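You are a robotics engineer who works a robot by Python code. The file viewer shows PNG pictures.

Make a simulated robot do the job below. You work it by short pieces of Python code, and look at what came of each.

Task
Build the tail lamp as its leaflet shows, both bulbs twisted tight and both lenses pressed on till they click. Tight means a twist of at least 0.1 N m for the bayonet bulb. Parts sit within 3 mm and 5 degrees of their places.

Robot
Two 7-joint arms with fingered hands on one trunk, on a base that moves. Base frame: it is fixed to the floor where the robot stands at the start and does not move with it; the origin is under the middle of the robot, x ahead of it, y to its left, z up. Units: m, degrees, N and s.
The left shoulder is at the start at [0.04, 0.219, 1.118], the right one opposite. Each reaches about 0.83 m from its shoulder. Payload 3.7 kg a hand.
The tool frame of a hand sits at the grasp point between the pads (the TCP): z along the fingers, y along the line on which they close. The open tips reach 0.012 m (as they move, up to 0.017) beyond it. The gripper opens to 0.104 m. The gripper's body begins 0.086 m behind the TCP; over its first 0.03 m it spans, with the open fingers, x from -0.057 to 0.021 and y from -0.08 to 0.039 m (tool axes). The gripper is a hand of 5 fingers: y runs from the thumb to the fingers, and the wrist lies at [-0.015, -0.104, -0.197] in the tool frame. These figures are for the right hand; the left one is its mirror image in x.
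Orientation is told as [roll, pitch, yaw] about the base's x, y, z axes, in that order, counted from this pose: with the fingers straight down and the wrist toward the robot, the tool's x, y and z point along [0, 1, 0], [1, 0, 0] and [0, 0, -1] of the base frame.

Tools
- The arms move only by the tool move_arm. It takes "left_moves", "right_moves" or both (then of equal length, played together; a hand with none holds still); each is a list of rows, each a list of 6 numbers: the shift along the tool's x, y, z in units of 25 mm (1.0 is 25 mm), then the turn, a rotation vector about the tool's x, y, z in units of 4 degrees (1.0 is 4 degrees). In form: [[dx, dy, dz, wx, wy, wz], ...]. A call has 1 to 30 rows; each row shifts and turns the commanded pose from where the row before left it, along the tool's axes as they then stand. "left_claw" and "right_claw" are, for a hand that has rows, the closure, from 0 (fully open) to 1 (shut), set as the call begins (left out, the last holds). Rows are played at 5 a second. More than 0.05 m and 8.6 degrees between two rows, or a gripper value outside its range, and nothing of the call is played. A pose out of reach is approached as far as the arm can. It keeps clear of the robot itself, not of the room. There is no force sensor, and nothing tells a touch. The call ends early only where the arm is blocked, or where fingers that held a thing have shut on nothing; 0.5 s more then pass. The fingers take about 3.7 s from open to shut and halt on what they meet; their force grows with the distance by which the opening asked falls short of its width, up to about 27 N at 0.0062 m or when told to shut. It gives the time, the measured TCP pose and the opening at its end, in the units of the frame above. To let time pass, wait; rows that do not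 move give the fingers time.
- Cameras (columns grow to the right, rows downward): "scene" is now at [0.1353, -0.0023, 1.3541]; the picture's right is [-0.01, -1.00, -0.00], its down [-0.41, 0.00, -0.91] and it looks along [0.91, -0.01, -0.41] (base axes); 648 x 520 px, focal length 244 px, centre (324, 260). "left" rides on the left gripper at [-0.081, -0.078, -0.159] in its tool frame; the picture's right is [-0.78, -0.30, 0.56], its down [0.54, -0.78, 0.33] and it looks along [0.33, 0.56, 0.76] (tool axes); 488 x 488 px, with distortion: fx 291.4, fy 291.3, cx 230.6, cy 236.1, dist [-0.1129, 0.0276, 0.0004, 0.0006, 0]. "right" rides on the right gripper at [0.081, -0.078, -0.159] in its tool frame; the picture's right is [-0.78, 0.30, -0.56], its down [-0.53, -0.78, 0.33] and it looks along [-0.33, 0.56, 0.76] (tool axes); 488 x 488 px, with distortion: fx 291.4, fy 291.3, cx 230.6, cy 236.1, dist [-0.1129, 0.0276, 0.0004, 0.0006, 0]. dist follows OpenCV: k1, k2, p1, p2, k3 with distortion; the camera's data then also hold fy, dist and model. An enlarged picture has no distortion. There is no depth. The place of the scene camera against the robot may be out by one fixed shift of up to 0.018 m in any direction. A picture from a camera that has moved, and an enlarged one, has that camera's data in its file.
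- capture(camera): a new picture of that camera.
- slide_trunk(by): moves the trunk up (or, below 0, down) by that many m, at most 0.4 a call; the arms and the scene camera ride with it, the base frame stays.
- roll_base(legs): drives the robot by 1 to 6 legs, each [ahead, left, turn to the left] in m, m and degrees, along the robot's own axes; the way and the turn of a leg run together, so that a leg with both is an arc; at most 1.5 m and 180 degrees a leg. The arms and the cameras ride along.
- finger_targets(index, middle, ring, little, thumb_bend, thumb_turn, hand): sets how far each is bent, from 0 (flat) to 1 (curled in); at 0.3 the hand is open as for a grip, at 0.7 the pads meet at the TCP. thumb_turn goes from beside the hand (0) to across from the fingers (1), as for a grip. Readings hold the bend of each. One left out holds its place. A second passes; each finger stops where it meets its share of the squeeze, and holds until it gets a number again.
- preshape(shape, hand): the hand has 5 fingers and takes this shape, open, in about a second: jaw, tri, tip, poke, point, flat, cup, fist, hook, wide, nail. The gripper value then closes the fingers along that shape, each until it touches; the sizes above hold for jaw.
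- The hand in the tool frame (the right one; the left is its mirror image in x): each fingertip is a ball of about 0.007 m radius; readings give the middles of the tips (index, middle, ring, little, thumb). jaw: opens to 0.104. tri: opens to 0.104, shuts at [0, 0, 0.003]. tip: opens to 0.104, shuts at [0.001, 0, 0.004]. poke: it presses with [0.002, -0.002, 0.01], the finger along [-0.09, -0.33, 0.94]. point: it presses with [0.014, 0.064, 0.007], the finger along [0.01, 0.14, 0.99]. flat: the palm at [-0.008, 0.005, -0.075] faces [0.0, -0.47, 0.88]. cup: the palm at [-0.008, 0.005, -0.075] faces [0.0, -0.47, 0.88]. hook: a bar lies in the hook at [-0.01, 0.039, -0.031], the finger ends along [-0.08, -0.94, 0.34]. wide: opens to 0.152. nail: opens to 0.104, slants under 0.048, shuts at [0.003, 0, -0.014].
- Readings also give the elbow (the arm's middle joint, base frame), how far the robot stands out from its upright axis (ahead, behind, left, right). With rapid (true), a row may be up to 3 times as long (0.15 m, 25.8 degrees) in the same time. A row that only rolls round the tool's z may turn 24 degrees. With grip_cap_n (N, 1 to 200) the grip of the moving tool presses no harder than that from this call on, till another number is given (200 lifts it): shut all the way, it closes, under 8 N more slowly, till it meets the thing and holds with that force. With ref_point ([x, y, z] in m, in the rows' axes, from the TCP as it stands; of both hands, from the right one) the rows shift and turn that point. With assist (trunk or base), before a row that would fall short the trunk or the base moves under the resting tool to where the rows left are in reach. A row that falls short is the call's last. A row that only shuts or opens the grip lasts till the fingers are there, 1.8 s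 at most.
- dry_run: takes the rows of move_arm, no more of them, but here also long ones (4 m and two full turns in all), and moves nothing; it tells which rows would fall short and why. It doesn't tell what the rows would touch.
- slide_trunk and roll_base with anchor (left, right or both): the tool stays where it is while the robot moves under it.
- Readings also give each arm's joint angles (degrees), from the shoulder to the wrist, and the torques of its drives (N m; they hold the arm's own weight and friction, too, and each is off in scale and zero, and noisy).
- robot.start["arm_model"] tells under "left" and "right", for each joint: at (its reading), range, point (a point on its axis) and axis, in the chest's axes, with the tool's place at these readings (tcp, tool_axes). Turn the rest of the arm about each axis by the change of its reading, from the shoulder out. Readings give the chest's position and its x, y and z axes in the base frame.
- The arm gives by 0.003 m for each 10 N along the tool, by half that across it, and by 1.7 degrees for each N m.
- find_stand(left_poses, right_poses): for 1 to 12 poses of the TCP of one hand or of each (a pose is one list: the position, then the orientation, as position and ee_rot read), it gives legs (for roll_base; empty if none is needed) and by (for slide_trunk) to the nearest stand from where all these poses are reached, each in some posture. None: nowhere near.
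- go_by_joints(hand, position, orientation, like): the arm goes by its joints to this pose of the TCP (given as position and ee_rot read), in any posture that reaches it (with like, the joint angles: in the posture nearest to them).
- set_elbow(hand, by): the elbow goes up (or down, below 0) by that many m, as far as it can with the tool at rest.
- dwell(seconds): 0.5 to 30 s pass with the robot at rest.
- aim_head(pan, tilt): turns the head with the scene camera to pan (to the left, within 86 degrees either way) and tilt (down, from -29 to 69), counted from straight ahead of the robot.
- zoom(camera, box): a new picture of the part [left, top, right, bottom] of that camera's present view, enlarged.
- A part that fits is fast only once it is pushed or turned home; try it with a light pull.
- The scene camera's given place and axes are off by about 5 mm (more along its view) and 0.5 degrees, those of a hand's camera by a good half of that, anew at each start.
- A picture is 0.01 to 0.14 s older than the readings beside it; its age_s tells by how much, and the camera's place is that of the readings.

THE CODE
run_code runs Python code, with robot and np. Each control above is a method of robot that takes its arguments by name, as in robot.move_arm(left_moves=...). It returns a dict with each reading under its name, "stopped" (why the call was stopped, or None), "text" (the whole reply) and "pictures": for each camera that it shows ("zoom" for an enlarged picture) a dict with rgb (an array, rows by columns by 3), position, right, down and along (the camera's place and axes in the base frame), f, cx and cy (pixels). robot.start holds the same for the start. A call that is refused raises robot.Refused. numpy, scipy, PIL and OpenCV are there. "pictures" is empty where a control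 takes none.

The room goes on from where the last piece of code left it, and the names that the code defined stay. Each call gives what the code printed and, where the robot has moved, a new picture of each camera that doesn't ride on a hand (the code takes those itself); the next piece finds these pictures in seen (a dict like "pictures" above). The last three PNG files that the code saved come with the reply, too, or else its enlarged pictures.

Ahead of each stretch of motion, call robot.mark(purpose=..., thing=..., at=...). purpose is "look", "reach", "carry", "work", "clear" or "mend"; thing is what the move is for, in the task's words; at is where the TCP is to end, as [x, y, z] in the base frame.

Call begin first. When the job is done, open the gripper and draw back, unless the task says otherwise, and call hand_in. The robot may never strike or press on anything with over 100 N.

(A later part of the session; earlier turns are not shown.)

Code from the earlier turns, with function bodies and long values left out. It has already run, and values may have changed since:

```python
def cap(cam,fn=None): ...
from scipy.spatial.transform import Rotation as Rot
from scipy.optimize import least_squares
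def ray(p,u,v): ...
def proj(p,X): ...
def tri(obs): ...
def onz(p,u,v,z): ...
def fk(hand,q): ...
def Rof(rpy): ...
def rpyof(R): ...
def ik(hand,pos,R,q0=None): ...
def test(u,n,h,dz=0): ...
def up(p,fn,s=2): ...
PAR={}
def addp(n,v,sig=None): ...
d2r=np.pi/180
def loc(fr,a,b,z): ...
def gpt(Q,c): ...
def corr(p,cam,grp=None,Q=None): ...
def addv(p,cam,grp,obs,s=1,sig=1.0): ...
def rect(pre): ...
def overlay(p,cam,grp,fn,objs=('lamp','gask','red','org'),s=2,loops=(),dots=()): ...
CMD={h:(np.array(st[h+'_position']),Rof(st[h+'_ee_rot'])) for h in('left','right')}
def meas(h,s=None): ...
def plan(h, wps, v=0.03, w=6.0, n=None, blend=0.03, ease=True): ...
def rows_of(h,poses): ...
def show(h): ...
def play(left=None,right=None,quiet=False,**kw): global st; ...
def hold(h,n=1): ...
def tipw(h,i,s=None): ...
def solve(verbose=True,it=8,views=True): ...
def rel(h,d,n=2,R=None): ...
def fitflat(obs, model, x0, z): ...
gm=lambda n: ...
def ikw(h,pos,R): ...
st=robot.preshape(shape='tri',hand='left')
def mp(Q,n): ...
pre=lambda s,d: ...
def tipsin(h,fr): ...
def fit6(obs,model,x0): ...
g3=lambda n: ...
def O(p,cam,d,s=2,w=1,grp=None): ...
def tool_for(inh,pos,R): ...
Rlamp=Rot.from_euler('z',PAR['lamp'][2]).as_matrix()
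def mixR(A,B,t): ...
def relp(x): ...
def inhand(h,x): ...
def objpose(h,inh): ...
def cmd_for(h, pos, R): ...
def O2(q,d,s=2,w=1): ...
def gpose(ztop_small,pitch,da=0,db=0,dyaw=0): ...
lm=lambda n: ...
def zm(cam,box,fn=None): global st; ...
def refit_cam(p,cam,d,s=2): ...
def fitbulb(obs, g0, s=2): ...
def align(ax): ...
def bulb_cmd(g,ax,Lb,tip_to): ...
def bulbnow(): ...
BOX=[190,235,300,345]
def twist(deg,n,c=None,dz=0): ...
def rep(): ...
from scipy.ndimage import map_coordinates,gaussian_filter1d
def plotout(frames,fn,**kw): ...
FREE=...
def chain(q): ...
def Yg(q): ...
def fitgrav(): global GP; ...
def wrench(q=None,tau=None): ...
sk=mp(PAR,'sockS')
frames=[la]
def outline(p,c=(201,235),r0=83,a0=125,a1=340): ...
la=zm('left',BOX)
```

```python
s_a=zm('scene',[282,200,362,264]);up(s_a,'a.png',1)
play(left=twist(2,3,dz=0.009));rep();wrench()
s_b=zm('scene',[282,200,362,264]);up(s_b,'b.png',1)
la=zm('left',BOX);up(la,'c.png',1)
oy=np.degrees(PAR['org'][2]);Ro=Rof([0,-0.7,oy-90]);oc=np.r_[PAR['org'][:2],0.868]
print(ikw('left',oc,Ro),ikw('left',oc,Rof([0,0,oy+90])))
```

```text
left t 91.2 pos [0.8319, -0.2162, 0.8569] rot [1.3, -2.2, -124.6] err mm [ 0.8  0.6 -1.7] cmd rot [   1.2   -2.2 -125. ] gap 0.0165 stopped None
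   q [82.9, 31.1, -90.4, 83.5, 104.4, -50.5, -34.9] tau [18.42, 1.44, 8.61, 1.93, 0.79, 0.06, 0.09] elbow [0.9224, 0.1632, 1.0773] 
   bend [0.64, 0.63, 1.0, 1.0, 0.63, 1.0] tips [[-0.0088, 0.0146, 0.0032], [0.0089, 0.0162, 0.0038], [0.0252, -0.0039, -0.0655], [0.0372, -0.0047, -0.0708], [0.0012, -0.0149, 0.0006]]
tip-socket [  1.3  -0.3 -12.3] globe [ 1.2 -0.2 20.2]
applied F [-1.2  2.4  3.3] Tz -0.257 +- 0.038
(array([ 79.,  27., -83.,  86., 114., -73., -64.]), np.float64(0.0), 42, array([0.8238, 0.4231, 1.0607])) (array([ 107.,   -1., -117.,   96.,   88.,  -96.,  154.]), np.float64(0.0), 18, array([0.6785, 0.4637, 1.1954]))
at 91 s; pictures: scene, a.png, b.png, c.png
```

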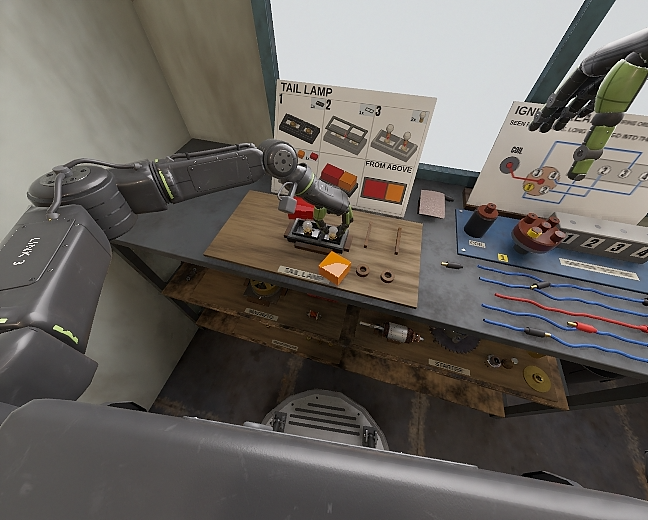

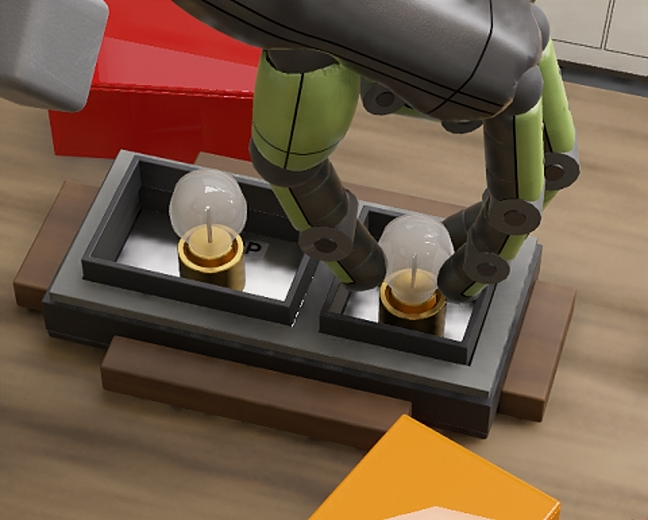

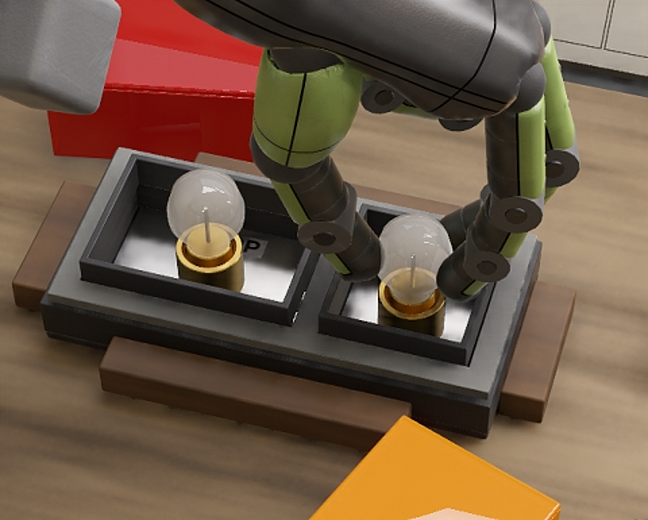

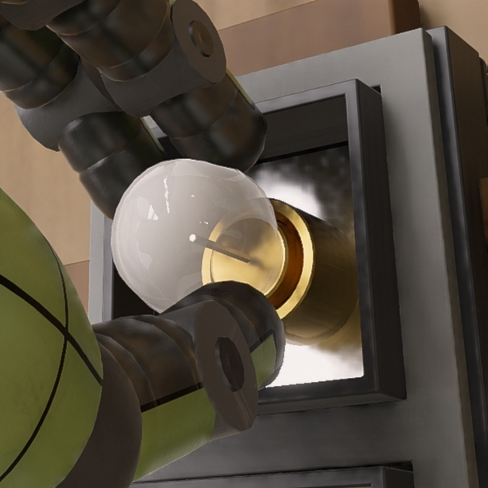

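```python
robot.mark(purpose="clear",thing="second bulb",at=[float(sk[0]),float(sk[1]),0.895])
play(left=rel('left',[0,0,-0.002],n=1)+[(CMD['left'][0]+[0,0,-0.002],CMD['left'][1])]*2,left_claw=0.62,quiet=True)
print(st['left_finger_gap'])
robot.mark(purpose="reach",thing="amber lens",at=[float(oc[0]),float(oc[1]),0.84])
p0,Ra=CMD['left']
ps=plan('left',[(np.r_[p0[:2],0.897],mixR(Ra,Ro,.05)),(np.r_[oc[:2],0.89],Ro),(np.r_[oc[:2],0.866],Ro)],v=0.016,w=5.5,blend=0.012);print(len(ps))
play(left=ps,left_claw=0.28);FREE.append((st['left_joint angles'],st['left_joint torques']))
la=zm('left',[160,195,370,405]);up(la,'a.png',2)
sa=zm('scene',[275,205,385,293]);up(sa,'b.png',2)
```

```text
0.0398
14
left t 95.4 pos [0.7537, -0.1598, 0.8665] rot [-0.1, -0.9, -164.1] err mm [-0.3 -0.2  0.5] cmd rot [   0.    -0.7 -164.1] gap 0.0748 stopped None
   q [81.5, 27.5, -86.8, 87.0, 116.5, -70.6, -65.3] tau [16.86, 1.1, 7.57, 0.71, 0.6, 0.08, 0.19] elbow [0.9113, 0.146, 1.0717] 
   bend [0.41, 0.41, 0.95, 0.96, 0.42, 0.99] tips [[-0.0095, 0.044, 0.0054], [0.0094, 0.0438, 0.0047], [0.0247, -0.0069, -0.0554], [0.0356, -0.0071, -0.0618], [0.0003, -0.0454, 0.0032]]
at 95 s; pictures: scene, a.png, b.png
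```

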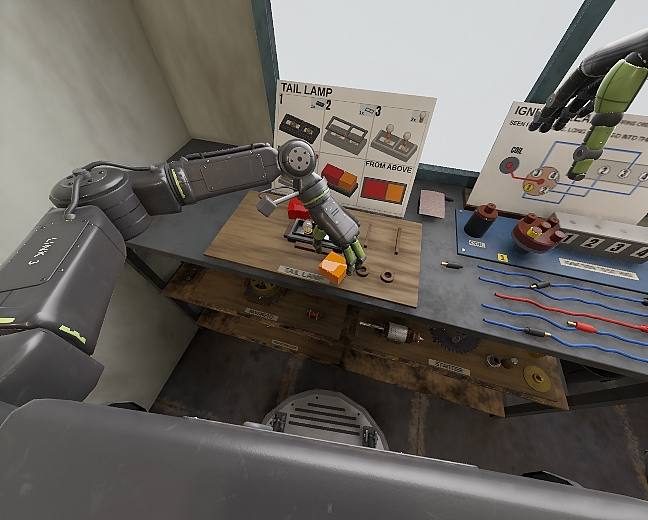

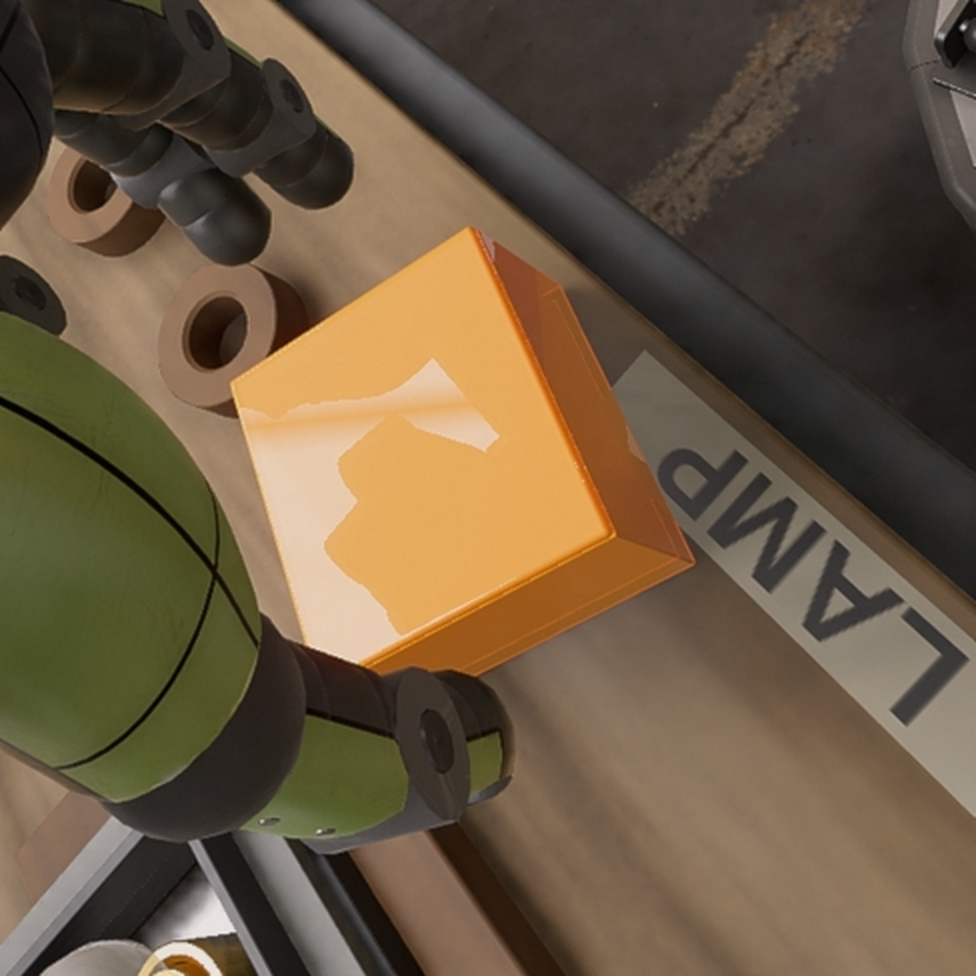

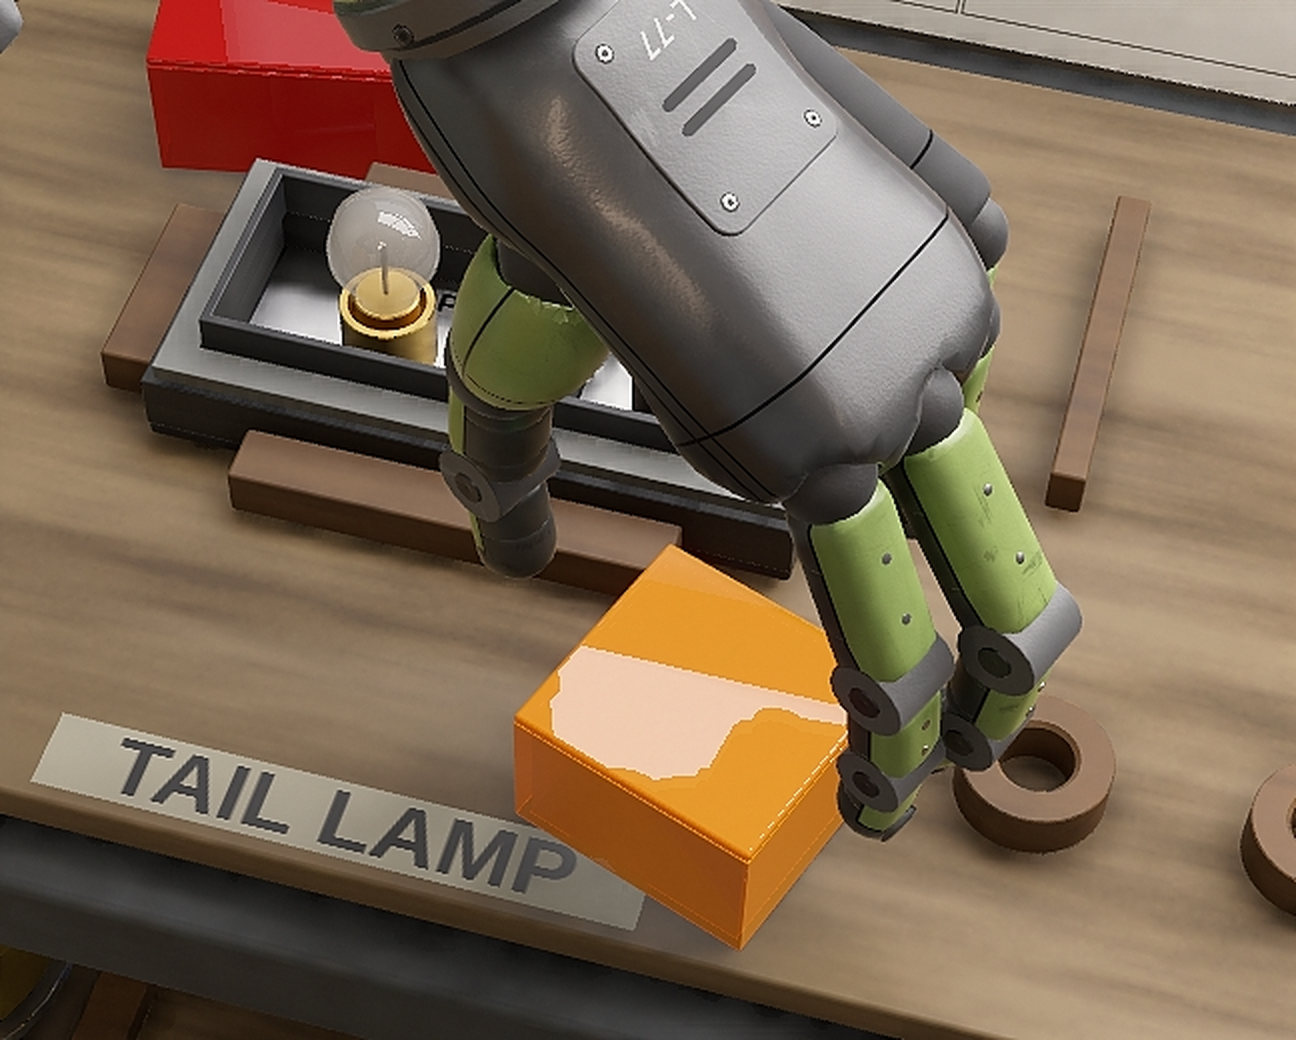

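```python
HL=0.034
def o3(n):
    sa_,sb_={'a':(-1,1),'b':(1,1),'c':(1,-1),'d':(-1,-1)}[n[0]];return np.array([sa_*PAR['orgd'][0],sb_*PAR['orgd'][1],0 if n.endswith('0') else HL])
x,e=fit6(O(la,'left',{'a':(612,534),'d':(472,226),'c':(229,384),'a0':(696,565),'d0':(563,287)}),o3,np.r_[PAR['org'][:2],0.8122,0,0,PAR['org'][2]]);print(x[:3],np.degrees(x[3:]),e)
q=corr(la,'left');cs=[onz(q,u/2,v/2,0.8461) for u,v in[(612,534),(472,226),(229,384)]];c=(cs[0]+cs[2])/2;print(c,np.linalg.norm(cs[0]-cs[1]),np.linalg.norm(cs[2]-cs[1]))
t=cmd_for('left',np.r_[c[:2],0.839]+Ro@[0,0.0005,0],Ro)
play(left=plan('left',[(t[0],Ro)],v=0.007),left_claw=0.34,quiet=True)
play(left=hold('left',1),left_claw=0.58,grip_cap_n=12)
la=zm('left',[160,195,370,405]);up(la,'a.png',1)
```

```text
[ 0.7565 -0.1587  0.8135] [  0.6576   0.0872 -73.9656] [-0.2 -0.1  0.3 -0.2  0.6  0.   0.4  0.6 -1.  -0.3]
[ 0.7557 -0.1597  0.8461] 0.055469530484068365 0.05386022283768939
left t 98.0 pos [0.7556, -0.1594, 0.8386] rot [-0.1, -0.8, -164.1] err mm [0.1 0.2 0.1] cmd rot [   0.    -0.7 -164.1] gap 0.051 stopped None
   q [78.5, 27.2, -87.4, 85.6, 114.6, -69.2, -67.4] tau [16.65, 1.5, 7.79, 0.98, 0.71, -0.03, 0.17] elbow [0.9138, 0.1449, 1.0559] 
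   bend [0.5, 0.5, 0.99, 1.0, 0.5, 1.0] tips [[-0.008, 0.0326, 0.0039], [0.0091, 0.0334, 0.0027], [0.0253, -0.0071, -0.0611], [0.0354, -0.0084, -0.0661], [0.0, -0.0328, 0.0029]]
at 98 s; pictures: scene, a.png
```

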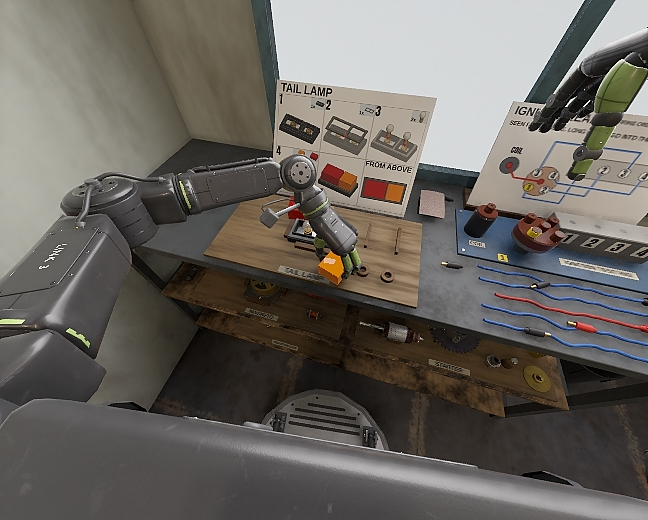

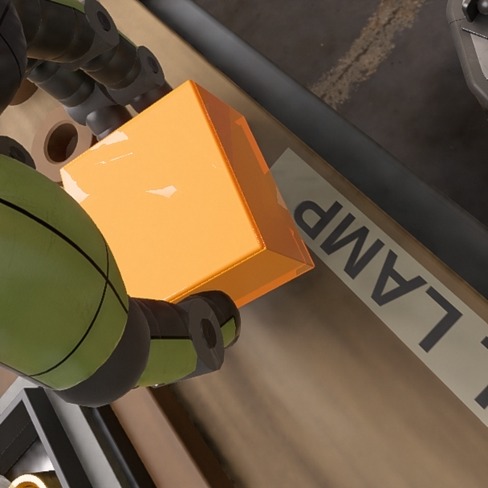

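```python
ly=np.degrees(PAR['lamp'][2]);Rl=Rof([0,-0.7,ly-90]);cS=loc(PAR['lamp'],(PAR['lampd'][5]+PAR['lampd'][6])/2,0,PAR['lampz'][1])
robot.mark(purpose="carry",thing="amber lens",at=[float(cS[0]),float(cS[1]),0.859])
p0,Ra=CMD['left'];e_=cS+[0.0005,-0.001,0]
ps=plan('left',[(np.r_[p0[:2],0.903],mixR(Ra,Rl,.08)),(np.r_[e_[:2],0.905],Rl),(np.r_[e_[:2],0.876],Rl)],v=0.012,w=6,blend=0.008);print(len(ps))
play(left=ps);FREE.append((st['left_joint angles'],st['left_joint torques']))
LB=[165,210,365,410];SB=[282,205,362,269]
la=zm('left',LB);up(la,'a.png',2)
sa=zm('scene',SB);up(sa,'b.png',2)
```

```text
30
left t 104.4 pos [0.8332, -0.2202, 0.8757] rot [0.0, -0.5, -53.7] err mm [ 0.  -0.1 -0.3] cmd rot [  0.   -0.7 -53.9] gap 0.0498 stopped None
   q [92.8, 25.7, -100.5, 101.8, 53.4, -68.8, 78.0] tau [16.65, 0.88, 7.94, -0.52, -0.77, -0.09, 0.19] elbow [0.9153, 0.1358, 1.1226] 
   bend [0.5, 0.5, 1.0, 1.0, 0.52, 1.0] tips [[-0.0088, 0.033, 0.0037], [0.0097, 0.0336, 0.0041], [0.0252, -0.0033, -0.0659], [0.0368, -0.0057, -0.0694], [0.0, -0.0328, 0.0029]]
at 104 s; pictures: scene, a.png, b.png
```

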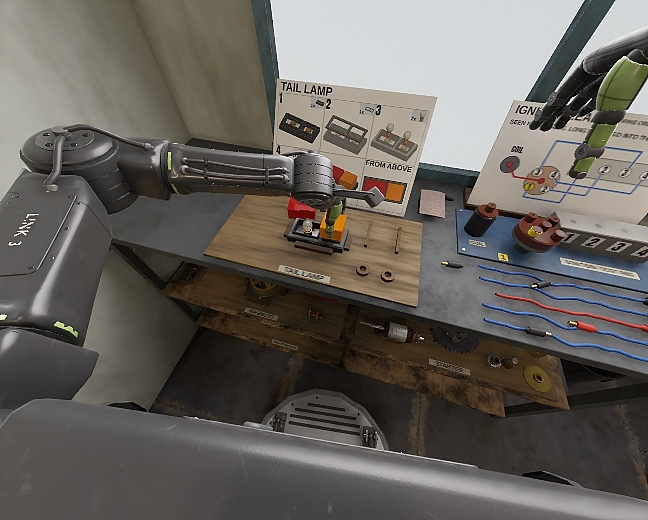

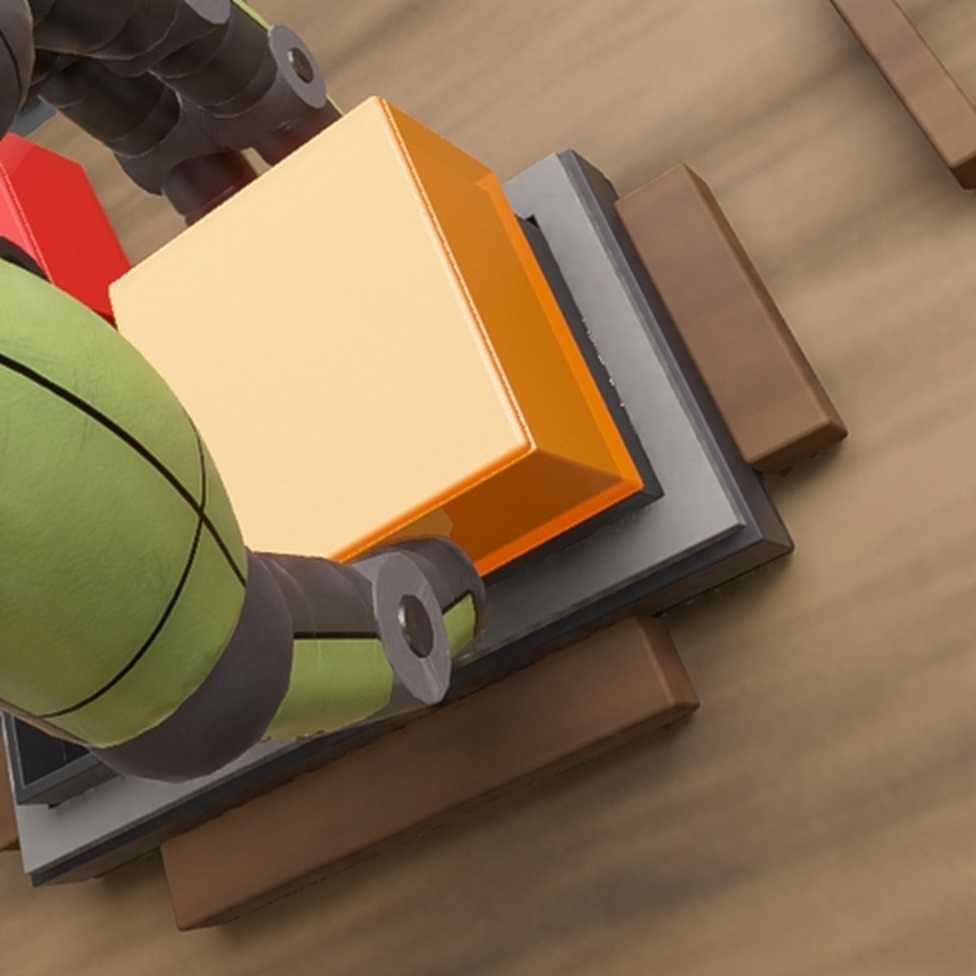

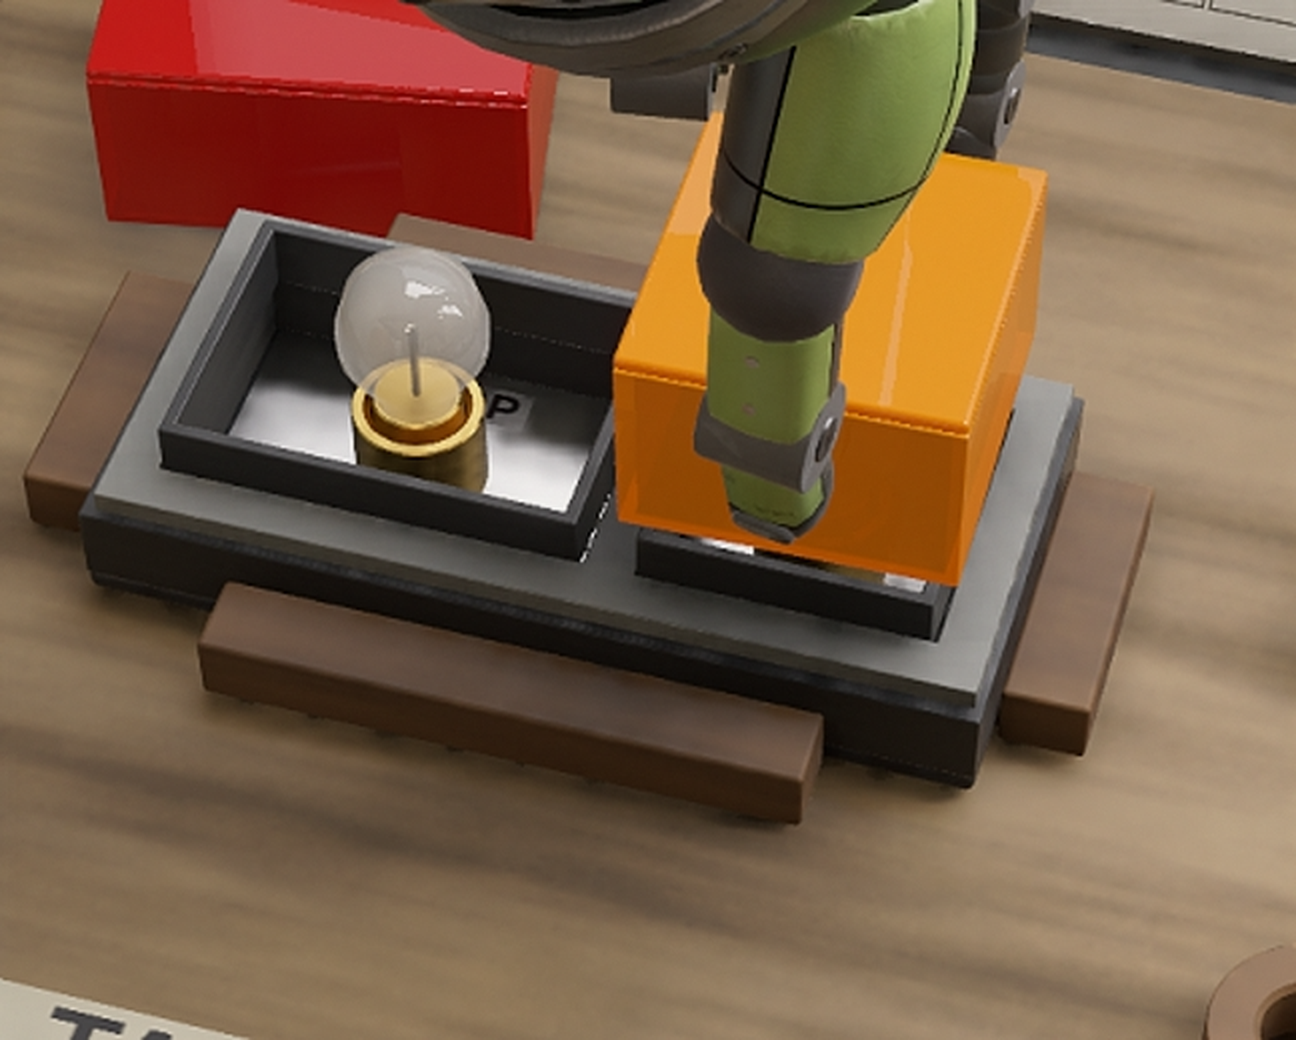

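```python
lf={'base_back_right':(571,149),'base_front_right':(765,537),'base_front_left':(33,887),'L_front_left':(20,805)}
sf={'sockL':(418,408),'L_front_left':(158,429),'L_back_left':(263,219),'L_front_right':(576,526),'base_front_left':(78,511),'base_front_right':(980,722),'S_front_right':(934,606),'base_back_right':(1084,400)}
def relamp(obs):
    # lamp yaw from the pictures, each with a free small shift
    def f(x):
        Q=dict(PAR);Q['lamp']=np.r_[PAR['lamp'][:2],x[0]];r=[]
        for i,(p,cam,d) in enumerate(obs):
            y=x[1+6*i:7+6*i];Q['n_tmp']=y*np.array([.0012]*3+[.12*d2r]*3)
            r+=[((proj(corr(p,cam,'tmp',Q),np.array([mp(Q,k) for k in d]))-np.array(list(d.values()))/2)/.7).ravel(),y]
        return np.concatenate(r)
    global Rlamp
    y=least_squares(f,np.r_[PAR['lamp'][2],np.zeros(6*len(obs))]).x[0];print('lamp yaw',np.degrees(PAR['lamp'][2]),np.degrees(y));PAR['lamp'][2]=y;Rlamp=Rot.from_euler('z',y).as_matrix()
relamp([(la,'left',lf),(sa,'scene',sf)])
ql=refit_cam(la,'left',lf);qs=refit_cam(sa,'scene',sf)
cS=loc(PAR['lamp'],(PAR['lampd'][5]+PAR['lampd'][6])/2,0,PAR['lampz'][1])
x,e=fit6(O2(ql,{'a':(529,444),'d':(378,95),'c':(109,288),'a0':(644,487),'d0':(493,171)})+O2(qs,{'a':(968,424),'b':(613,358),'d':(1048,171),'a0':(958,586),'b0':(618,520)}),o3,np.r_[cS,0,0,PAR['lamp'][2]])
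def relc(x,c): print('rel mm',(Rlamp.T@(x[:3]-c)*1000).round(1),'rpy',np.degrees(x[3:]-[0,0,PAR['lamp'][2]]).round(2))
print(e);relc(x,cS);inh=inhand('left',x)
```

```text
lamp yaw 36.145760704022514 35.61470697832416
left refit [-0.4 -0.8 -1.1  0.5 -0.   0.3] res [ 0.1 -0.3  0.1  0.3  1.1 -0.1 -1.3 -0.1]
scene refit [ 0.1  0.   0.2 -0.3  0.7 -0.8] res [ 0.2 -1.   0.2 -0.2  0.9 -0.2 -1.3 -1.7 -0.   2.5 -0.2  1.1  0.6 -0.7 -0.3  0.2]
[-0.4  0.9 -0.2  0.9  1.4  0.7 -0.7 -0.5 -0.1  0.3  0.7  0.6  0.8  0.5 -0.1  0.9  0.1 -1.9  0.7 -1.7]
rel mm [-0.3  0.7  8.8] rpy [0.94 1.08 1.37]
at 104 s; pictures: none, as the robot has not moved
```

```python
HL=0.0345;PAR['orgd']=np.array([.0269,.0279]);PAR['redd']=np.array([.0379,.0279])
t=cmd_for('left',*tool_for(inh,cS+[0,0,0.002],Rlamp))
play(left=plan('left',[t],n=4,ease=False,blend=0));relc(objpose('left',inh),cS);FREE.append((st['left_joint angles'],st['left_joint torques']))
la=zm('left',LB);up(la,'a.png',2)
sa=zm('scene',SB);up(sa,'b.png',2)
```

```text
left t 105.7 pos [0.8319, -0.2211, 0.8688] rot [0.9, -1.5, -55.2] err mm [-1.2 -0.7 -0.5] cmd rot [  1.1  -1.6 -55.2] gap 0.0498 stopped None
   q [92.2, 25.5, -101.2, 102.1, 51.2, -68.3, 77.8] tau [16.32, 1.26, 7.84, 0.04, -0.8, -0.18, 0.25] elbow [0.9134, 0.134, 1.1192] 
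   bend [0.5, 0.5, 1.0, 1.0, 0.52, 1.0] tips [[-0.0088, 0.033, 0.0037], [0.0097, 0.0336, 0.0041], [0.0252, -0.0033, -0.0659], [0.0368, -0.0057, -0.0694], [0.0, -0.0328, 0.0029]]
rel mm [-1.4  0.2  1.8] rpy [-0.07  0.19 -0.13]
at 106 s; pictures: scene, a.png, b.png
```

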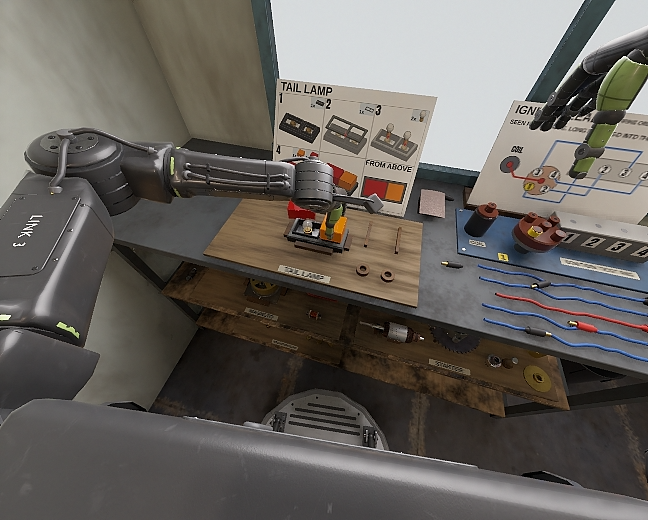

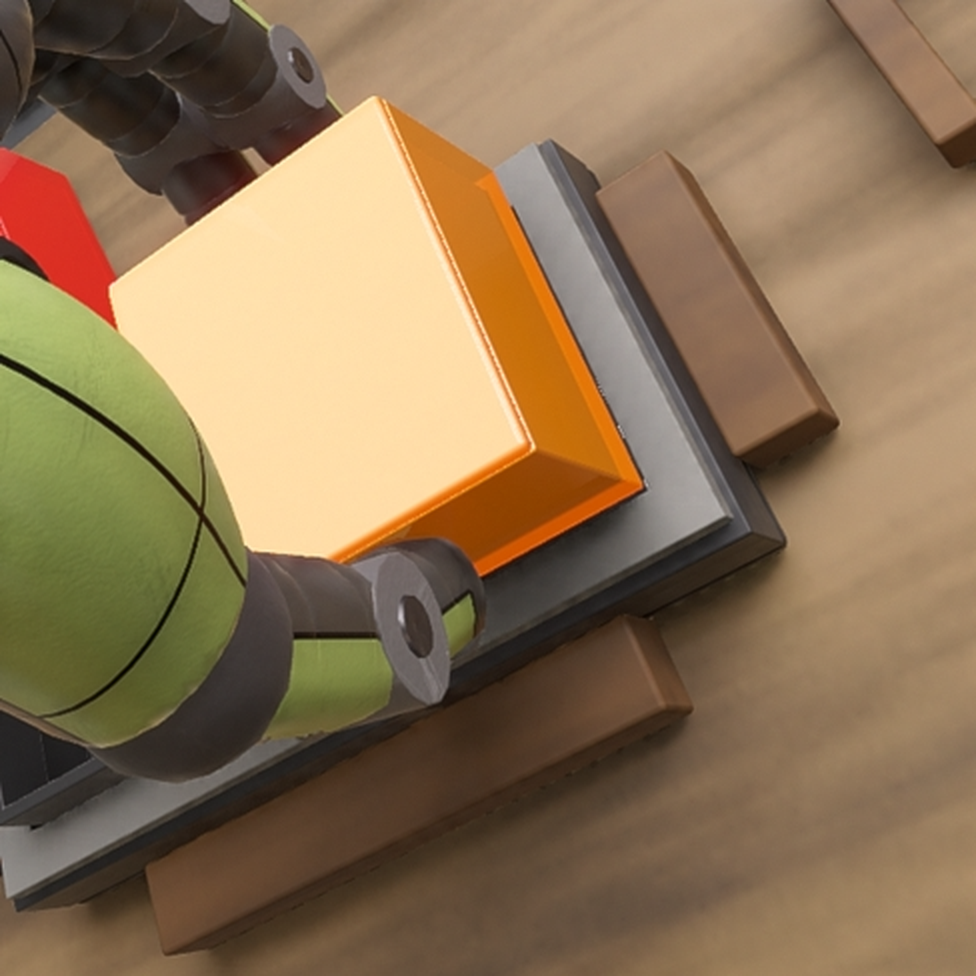

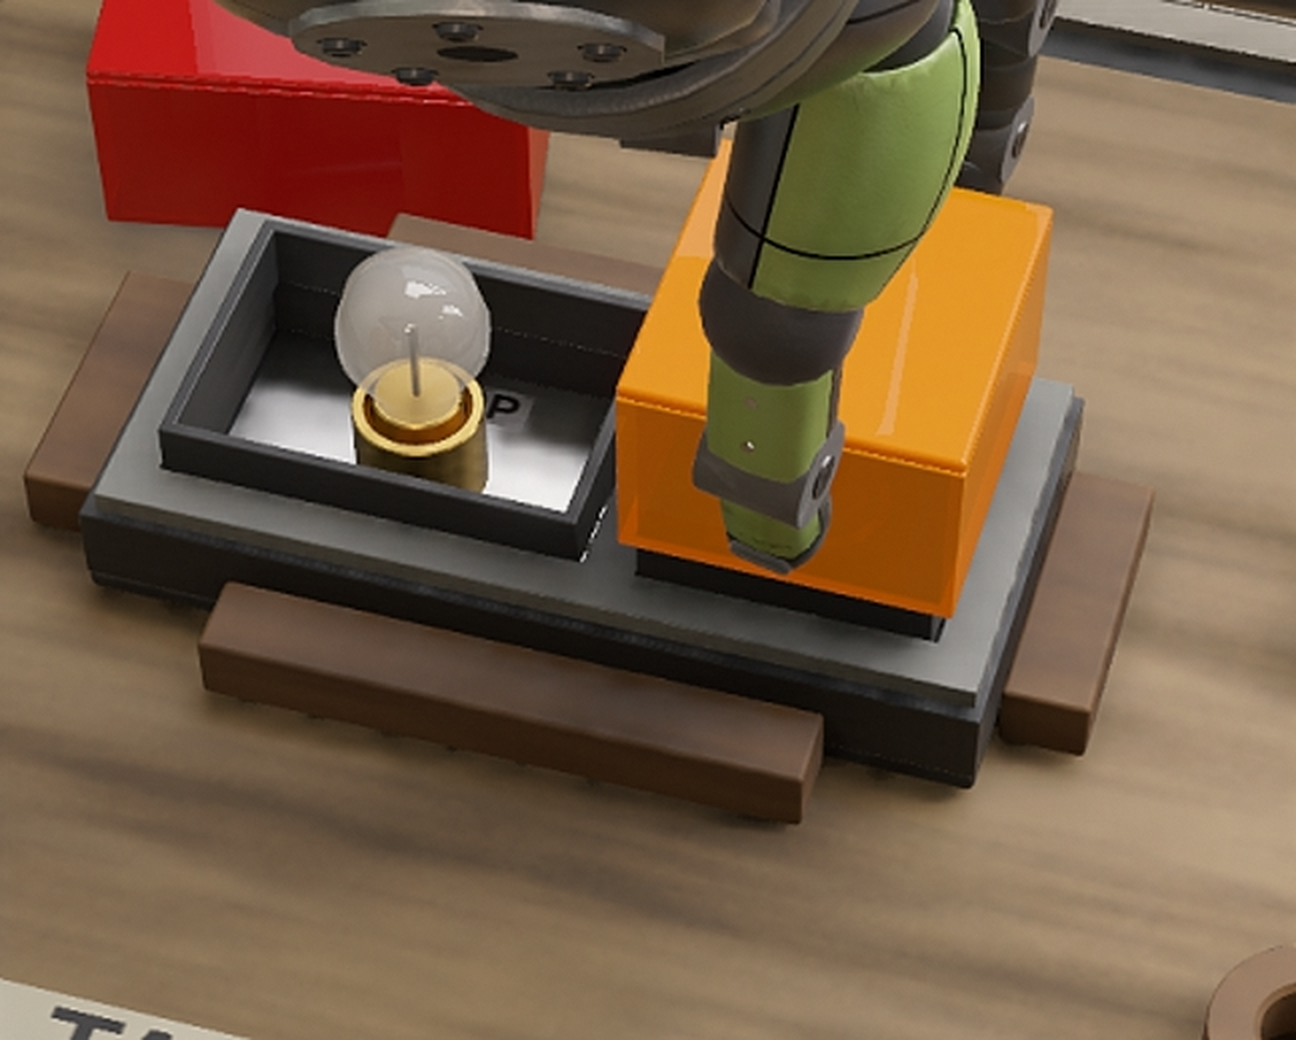

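```python
ql=refit_cam(la,'left',{'base_back_right':(549,139),'base_front_right':(753,533),'base_front_left':(14,912)})
OL={'a':(529,444),'d':(378,95),'c':(109,288),'a0':(644,487),'d0':(493,171)}
x,e=fit6(O2(ql,OL)+O2(qs,{'a':(966,462),'b':(616,386),'d':(1053,208),'a0':(952,618),'b0':(618,542)}),o3,np.r_[cS,0,0,PAR['lamp'][2]]);print(e);relc(x,cS);inh=inhand('left',x)
d=(cS-x[:3])*[1,1,0];p0,Ra=CMD['left']
play(left=plan('left',[(p0+d+[0,0,-0.001],Ra),(p0+d+[0,0,-0.011],Ra)],v=0.0025,ease=False,blend=0));relc(objpose('left',inh),cS);fitgrav();wrench()
la=zm('left',LB);up(la,'a.png',2)
sa=zm('scene',SB);up(sa,'b.png',2)
```

```text
left refit [ 0.5  0.7  0.4 -0.4  0.4 -0.4] res [ 0.4 -0.2 -0.5 -0.   0.3  0.3]
[-1.5 -0.  -0.8 -0.8 -0.3 -0.4 -0.5  0.4  0.1  0.3  1.   1.2  0.5  0.8  0.3  0.9  0.4 -0.1 -0.2  0.2]
rel mm [-0.3 -0.4  0.7] rpy [ 0.49 -0.11  0.21]
left t 107.2 pos [0.832, -0.2201, 0.8584] rot [0.9, -1.5, -55.2] err mm [-1.1 -0.2  0.1] cmd rot [  1.1  -1.6 -55.2] gap 0.0504 stopped None
   q [91.0, 25.5, -101.6, 102.0, 49.8, -67.8, 78.4] tau [14.81, 0.47, 6.48, -0.27, -0.21, -0.3, 0.09] elbow [0.9143, 0.1332, 1.1107] 
   bend [0.5, 0.5, 1.0, 1.0, 0.5, 1.0] tips [[-0.0088, 0.033, 0.0037], [0.0097, 0.0336, 0.0041], [0.0252, -0.0033, -0.0659], [0.0368, -0.0057, -0.0694], [0.0, -0.0328, 0.0029]]
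rel mm [ 0.4  0.3 -9.7] rpy [ 0.49 -0.11  0.21]
resid [0.2707 0.3271 0.1742 0.1496 0.0596 0.0697 0.027 ]
applied F [-0.2  0.5 -3.4] Tz -0.056 +- 0.035
at 107 s; pictures: scene, a.png, b.png
```

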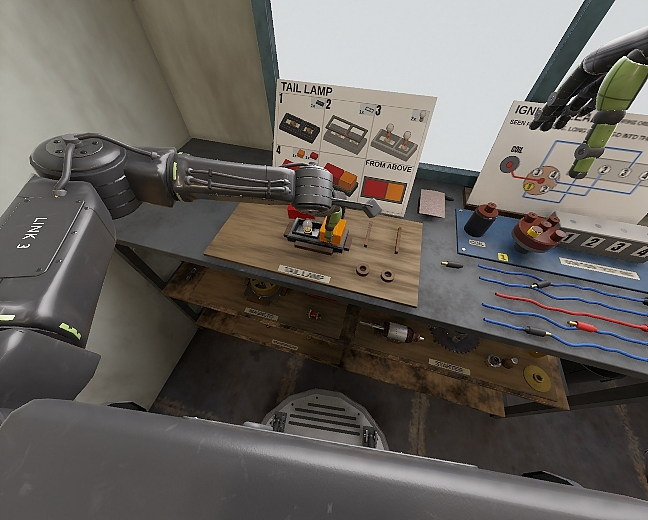

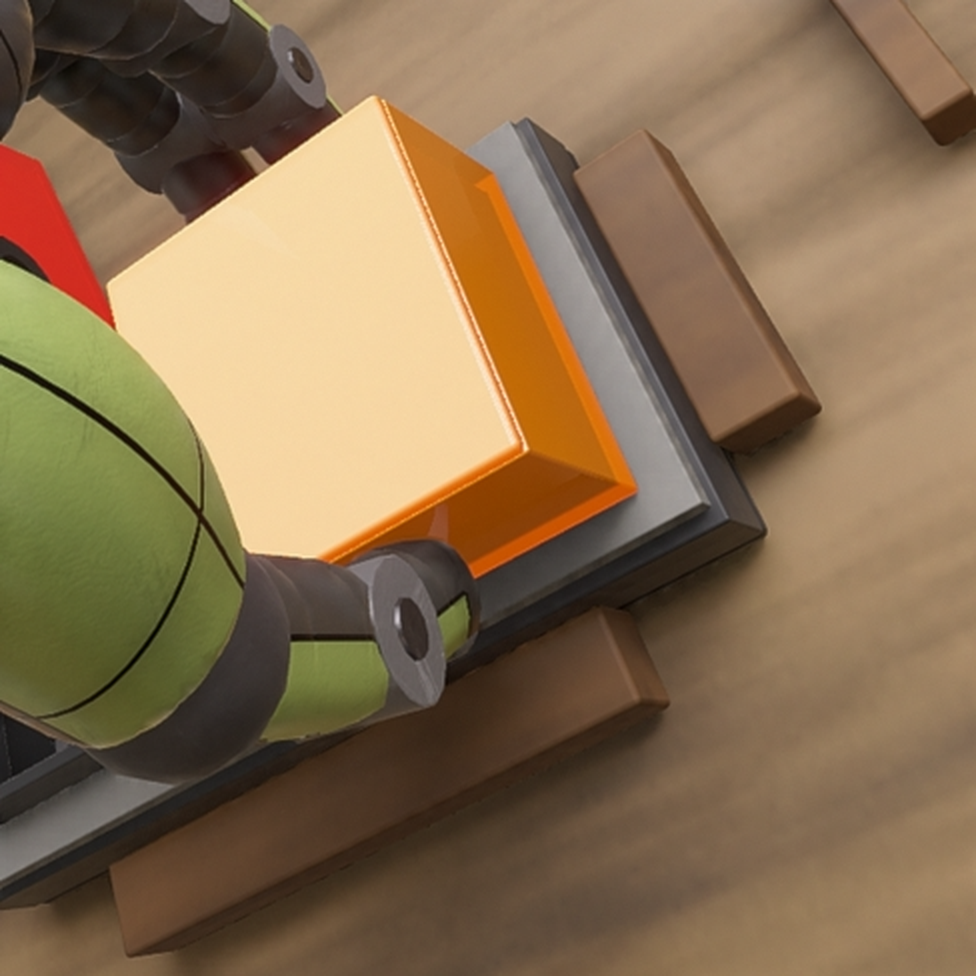

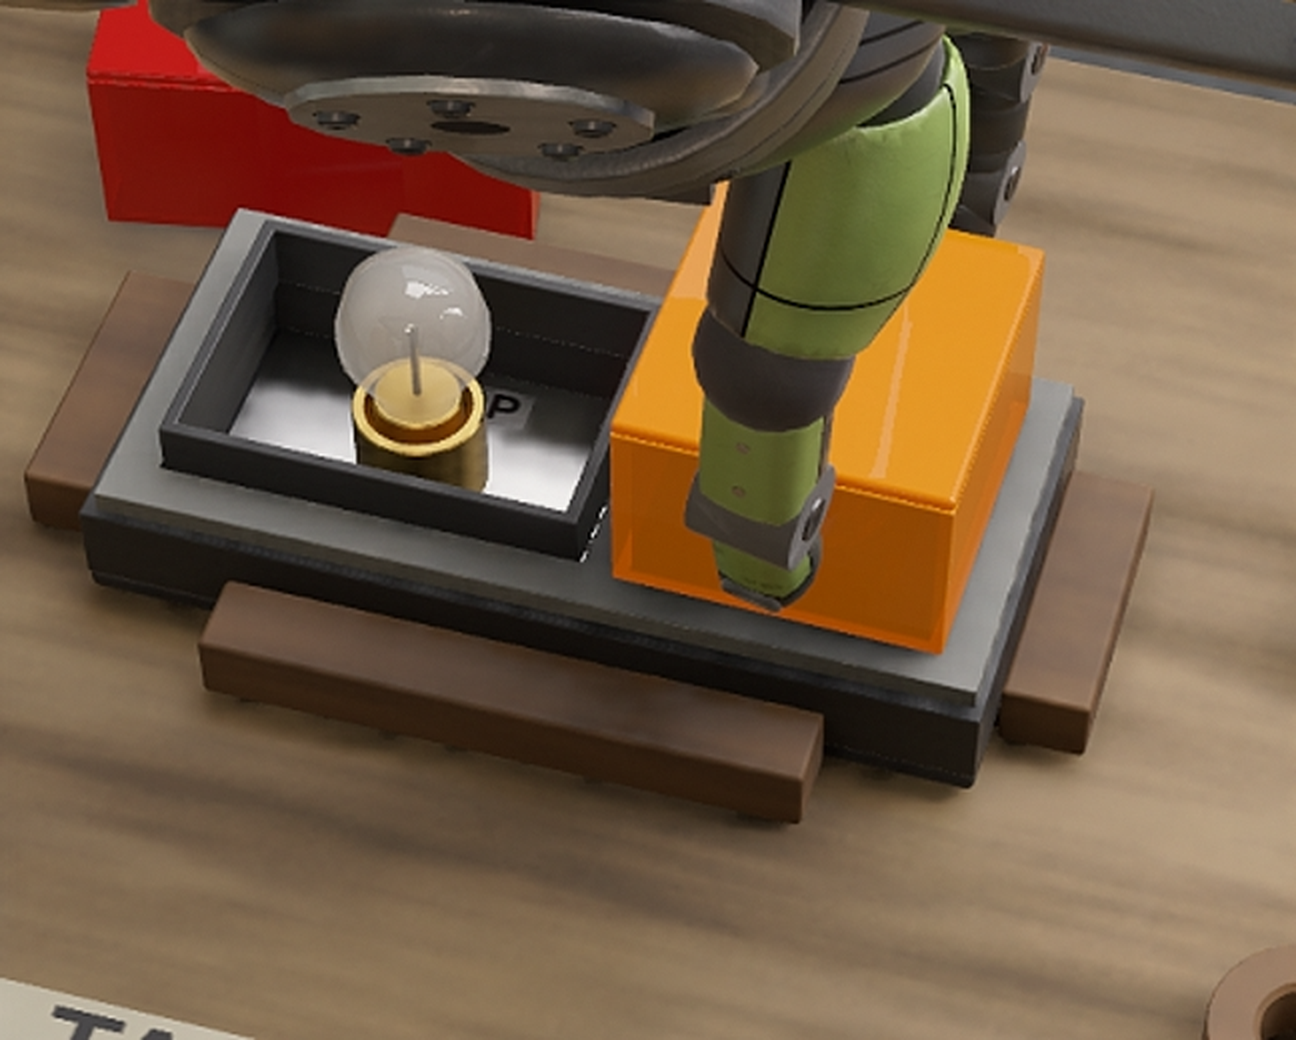

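```python
ql=refit_cam(la,'left',{'base_back_right':(526,117),'base_front_right':(731,519)})
x,e=fit6(O2(ql,{'a':(522,445),'d':(376,95),'c':(106,287),'a0':(637,490),'d0':(493,172)})+O2(qs,{'a':(955,503),'b':(609,425),'d':(1046,251),'a0':(942,654),'b0':(613,577)}),o3,np.r_[cS,0,0,PAR['lamp'][2]]);print(e);relc(x,cS)
print('gasket top rel',(PAR['lampz'][0]+0.003-PAR['lampz'][1])*1000)
robot.mark(purpose="work",thing="amber lens",at=[float(cS[0]),float(cS[1]),0.856])
sa0=sa
p0,Ra=CMD['left']
play(left=hold('left',1)+plan('left',[(p0+[0,0,-0.009],Ra)],n=4,ease=False,blend=0),left_claw=0.62,grip_cap_n=25);relc(objpose('left',inh),cS);wrench()
la=zm('left',LB);up(la,'a.png',2)
sa=zm('scene',SB);up(sa,'b.png',2)
```

```text
left refit [-1.1  0.3  0.2 -0.  -0.3  0.2] res [ 0.1 -0.1 -0.2  0.1]
[-1.1  0.2 -0.8 -1.1  0.  -1.   0.9  0.3 -0.3  0.2  0.7  0.6  0.6  0.3 -0.5  0.3 -0.   0.4 -0.9  0.3]
rel mm [ 0.4  0.2 -7.7] rpy [ 0.66 -0.01 -0.35]
gasket top rel -9.64362392028062
left t 108.5 pos [0.8321, -0.2204, 0.8589] rot [0.7, -1.8, -55.1] err mm [-1.  -0.5  9.6] cmd rot [  1.1  -1.6 -55.2] gap 0.0462 stopped None
   q [90.6, 25.3, -101.4, 101.5, 49.4, -67.6, 78.4] tau [8.75, 0.04, 2.05, -0.74, 0.33, -0.19, 0.07] elbow [0.9122, 0.1314, 1.1088] 
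   bend [0.5, 0.51, 1.0, 1.0, 0.55, 1.0] tips [[-0.01, 0.032, 0.0035], [0.009, 0.032, 0.0044], [0.0252, -0.0033, -0.0659], [0.0372, -0.0057, -0.07], [0.0011, -0.0324, 0.003]]
rel mm [ 0.2 -0.1 -9.2] rpy [0.19 0.1  0.3 ]
applied F [  1.   -4.4 -17.8] Tz -0.084 +- 0.036
at 109 s; pictures: scene, a.png, b.png
```

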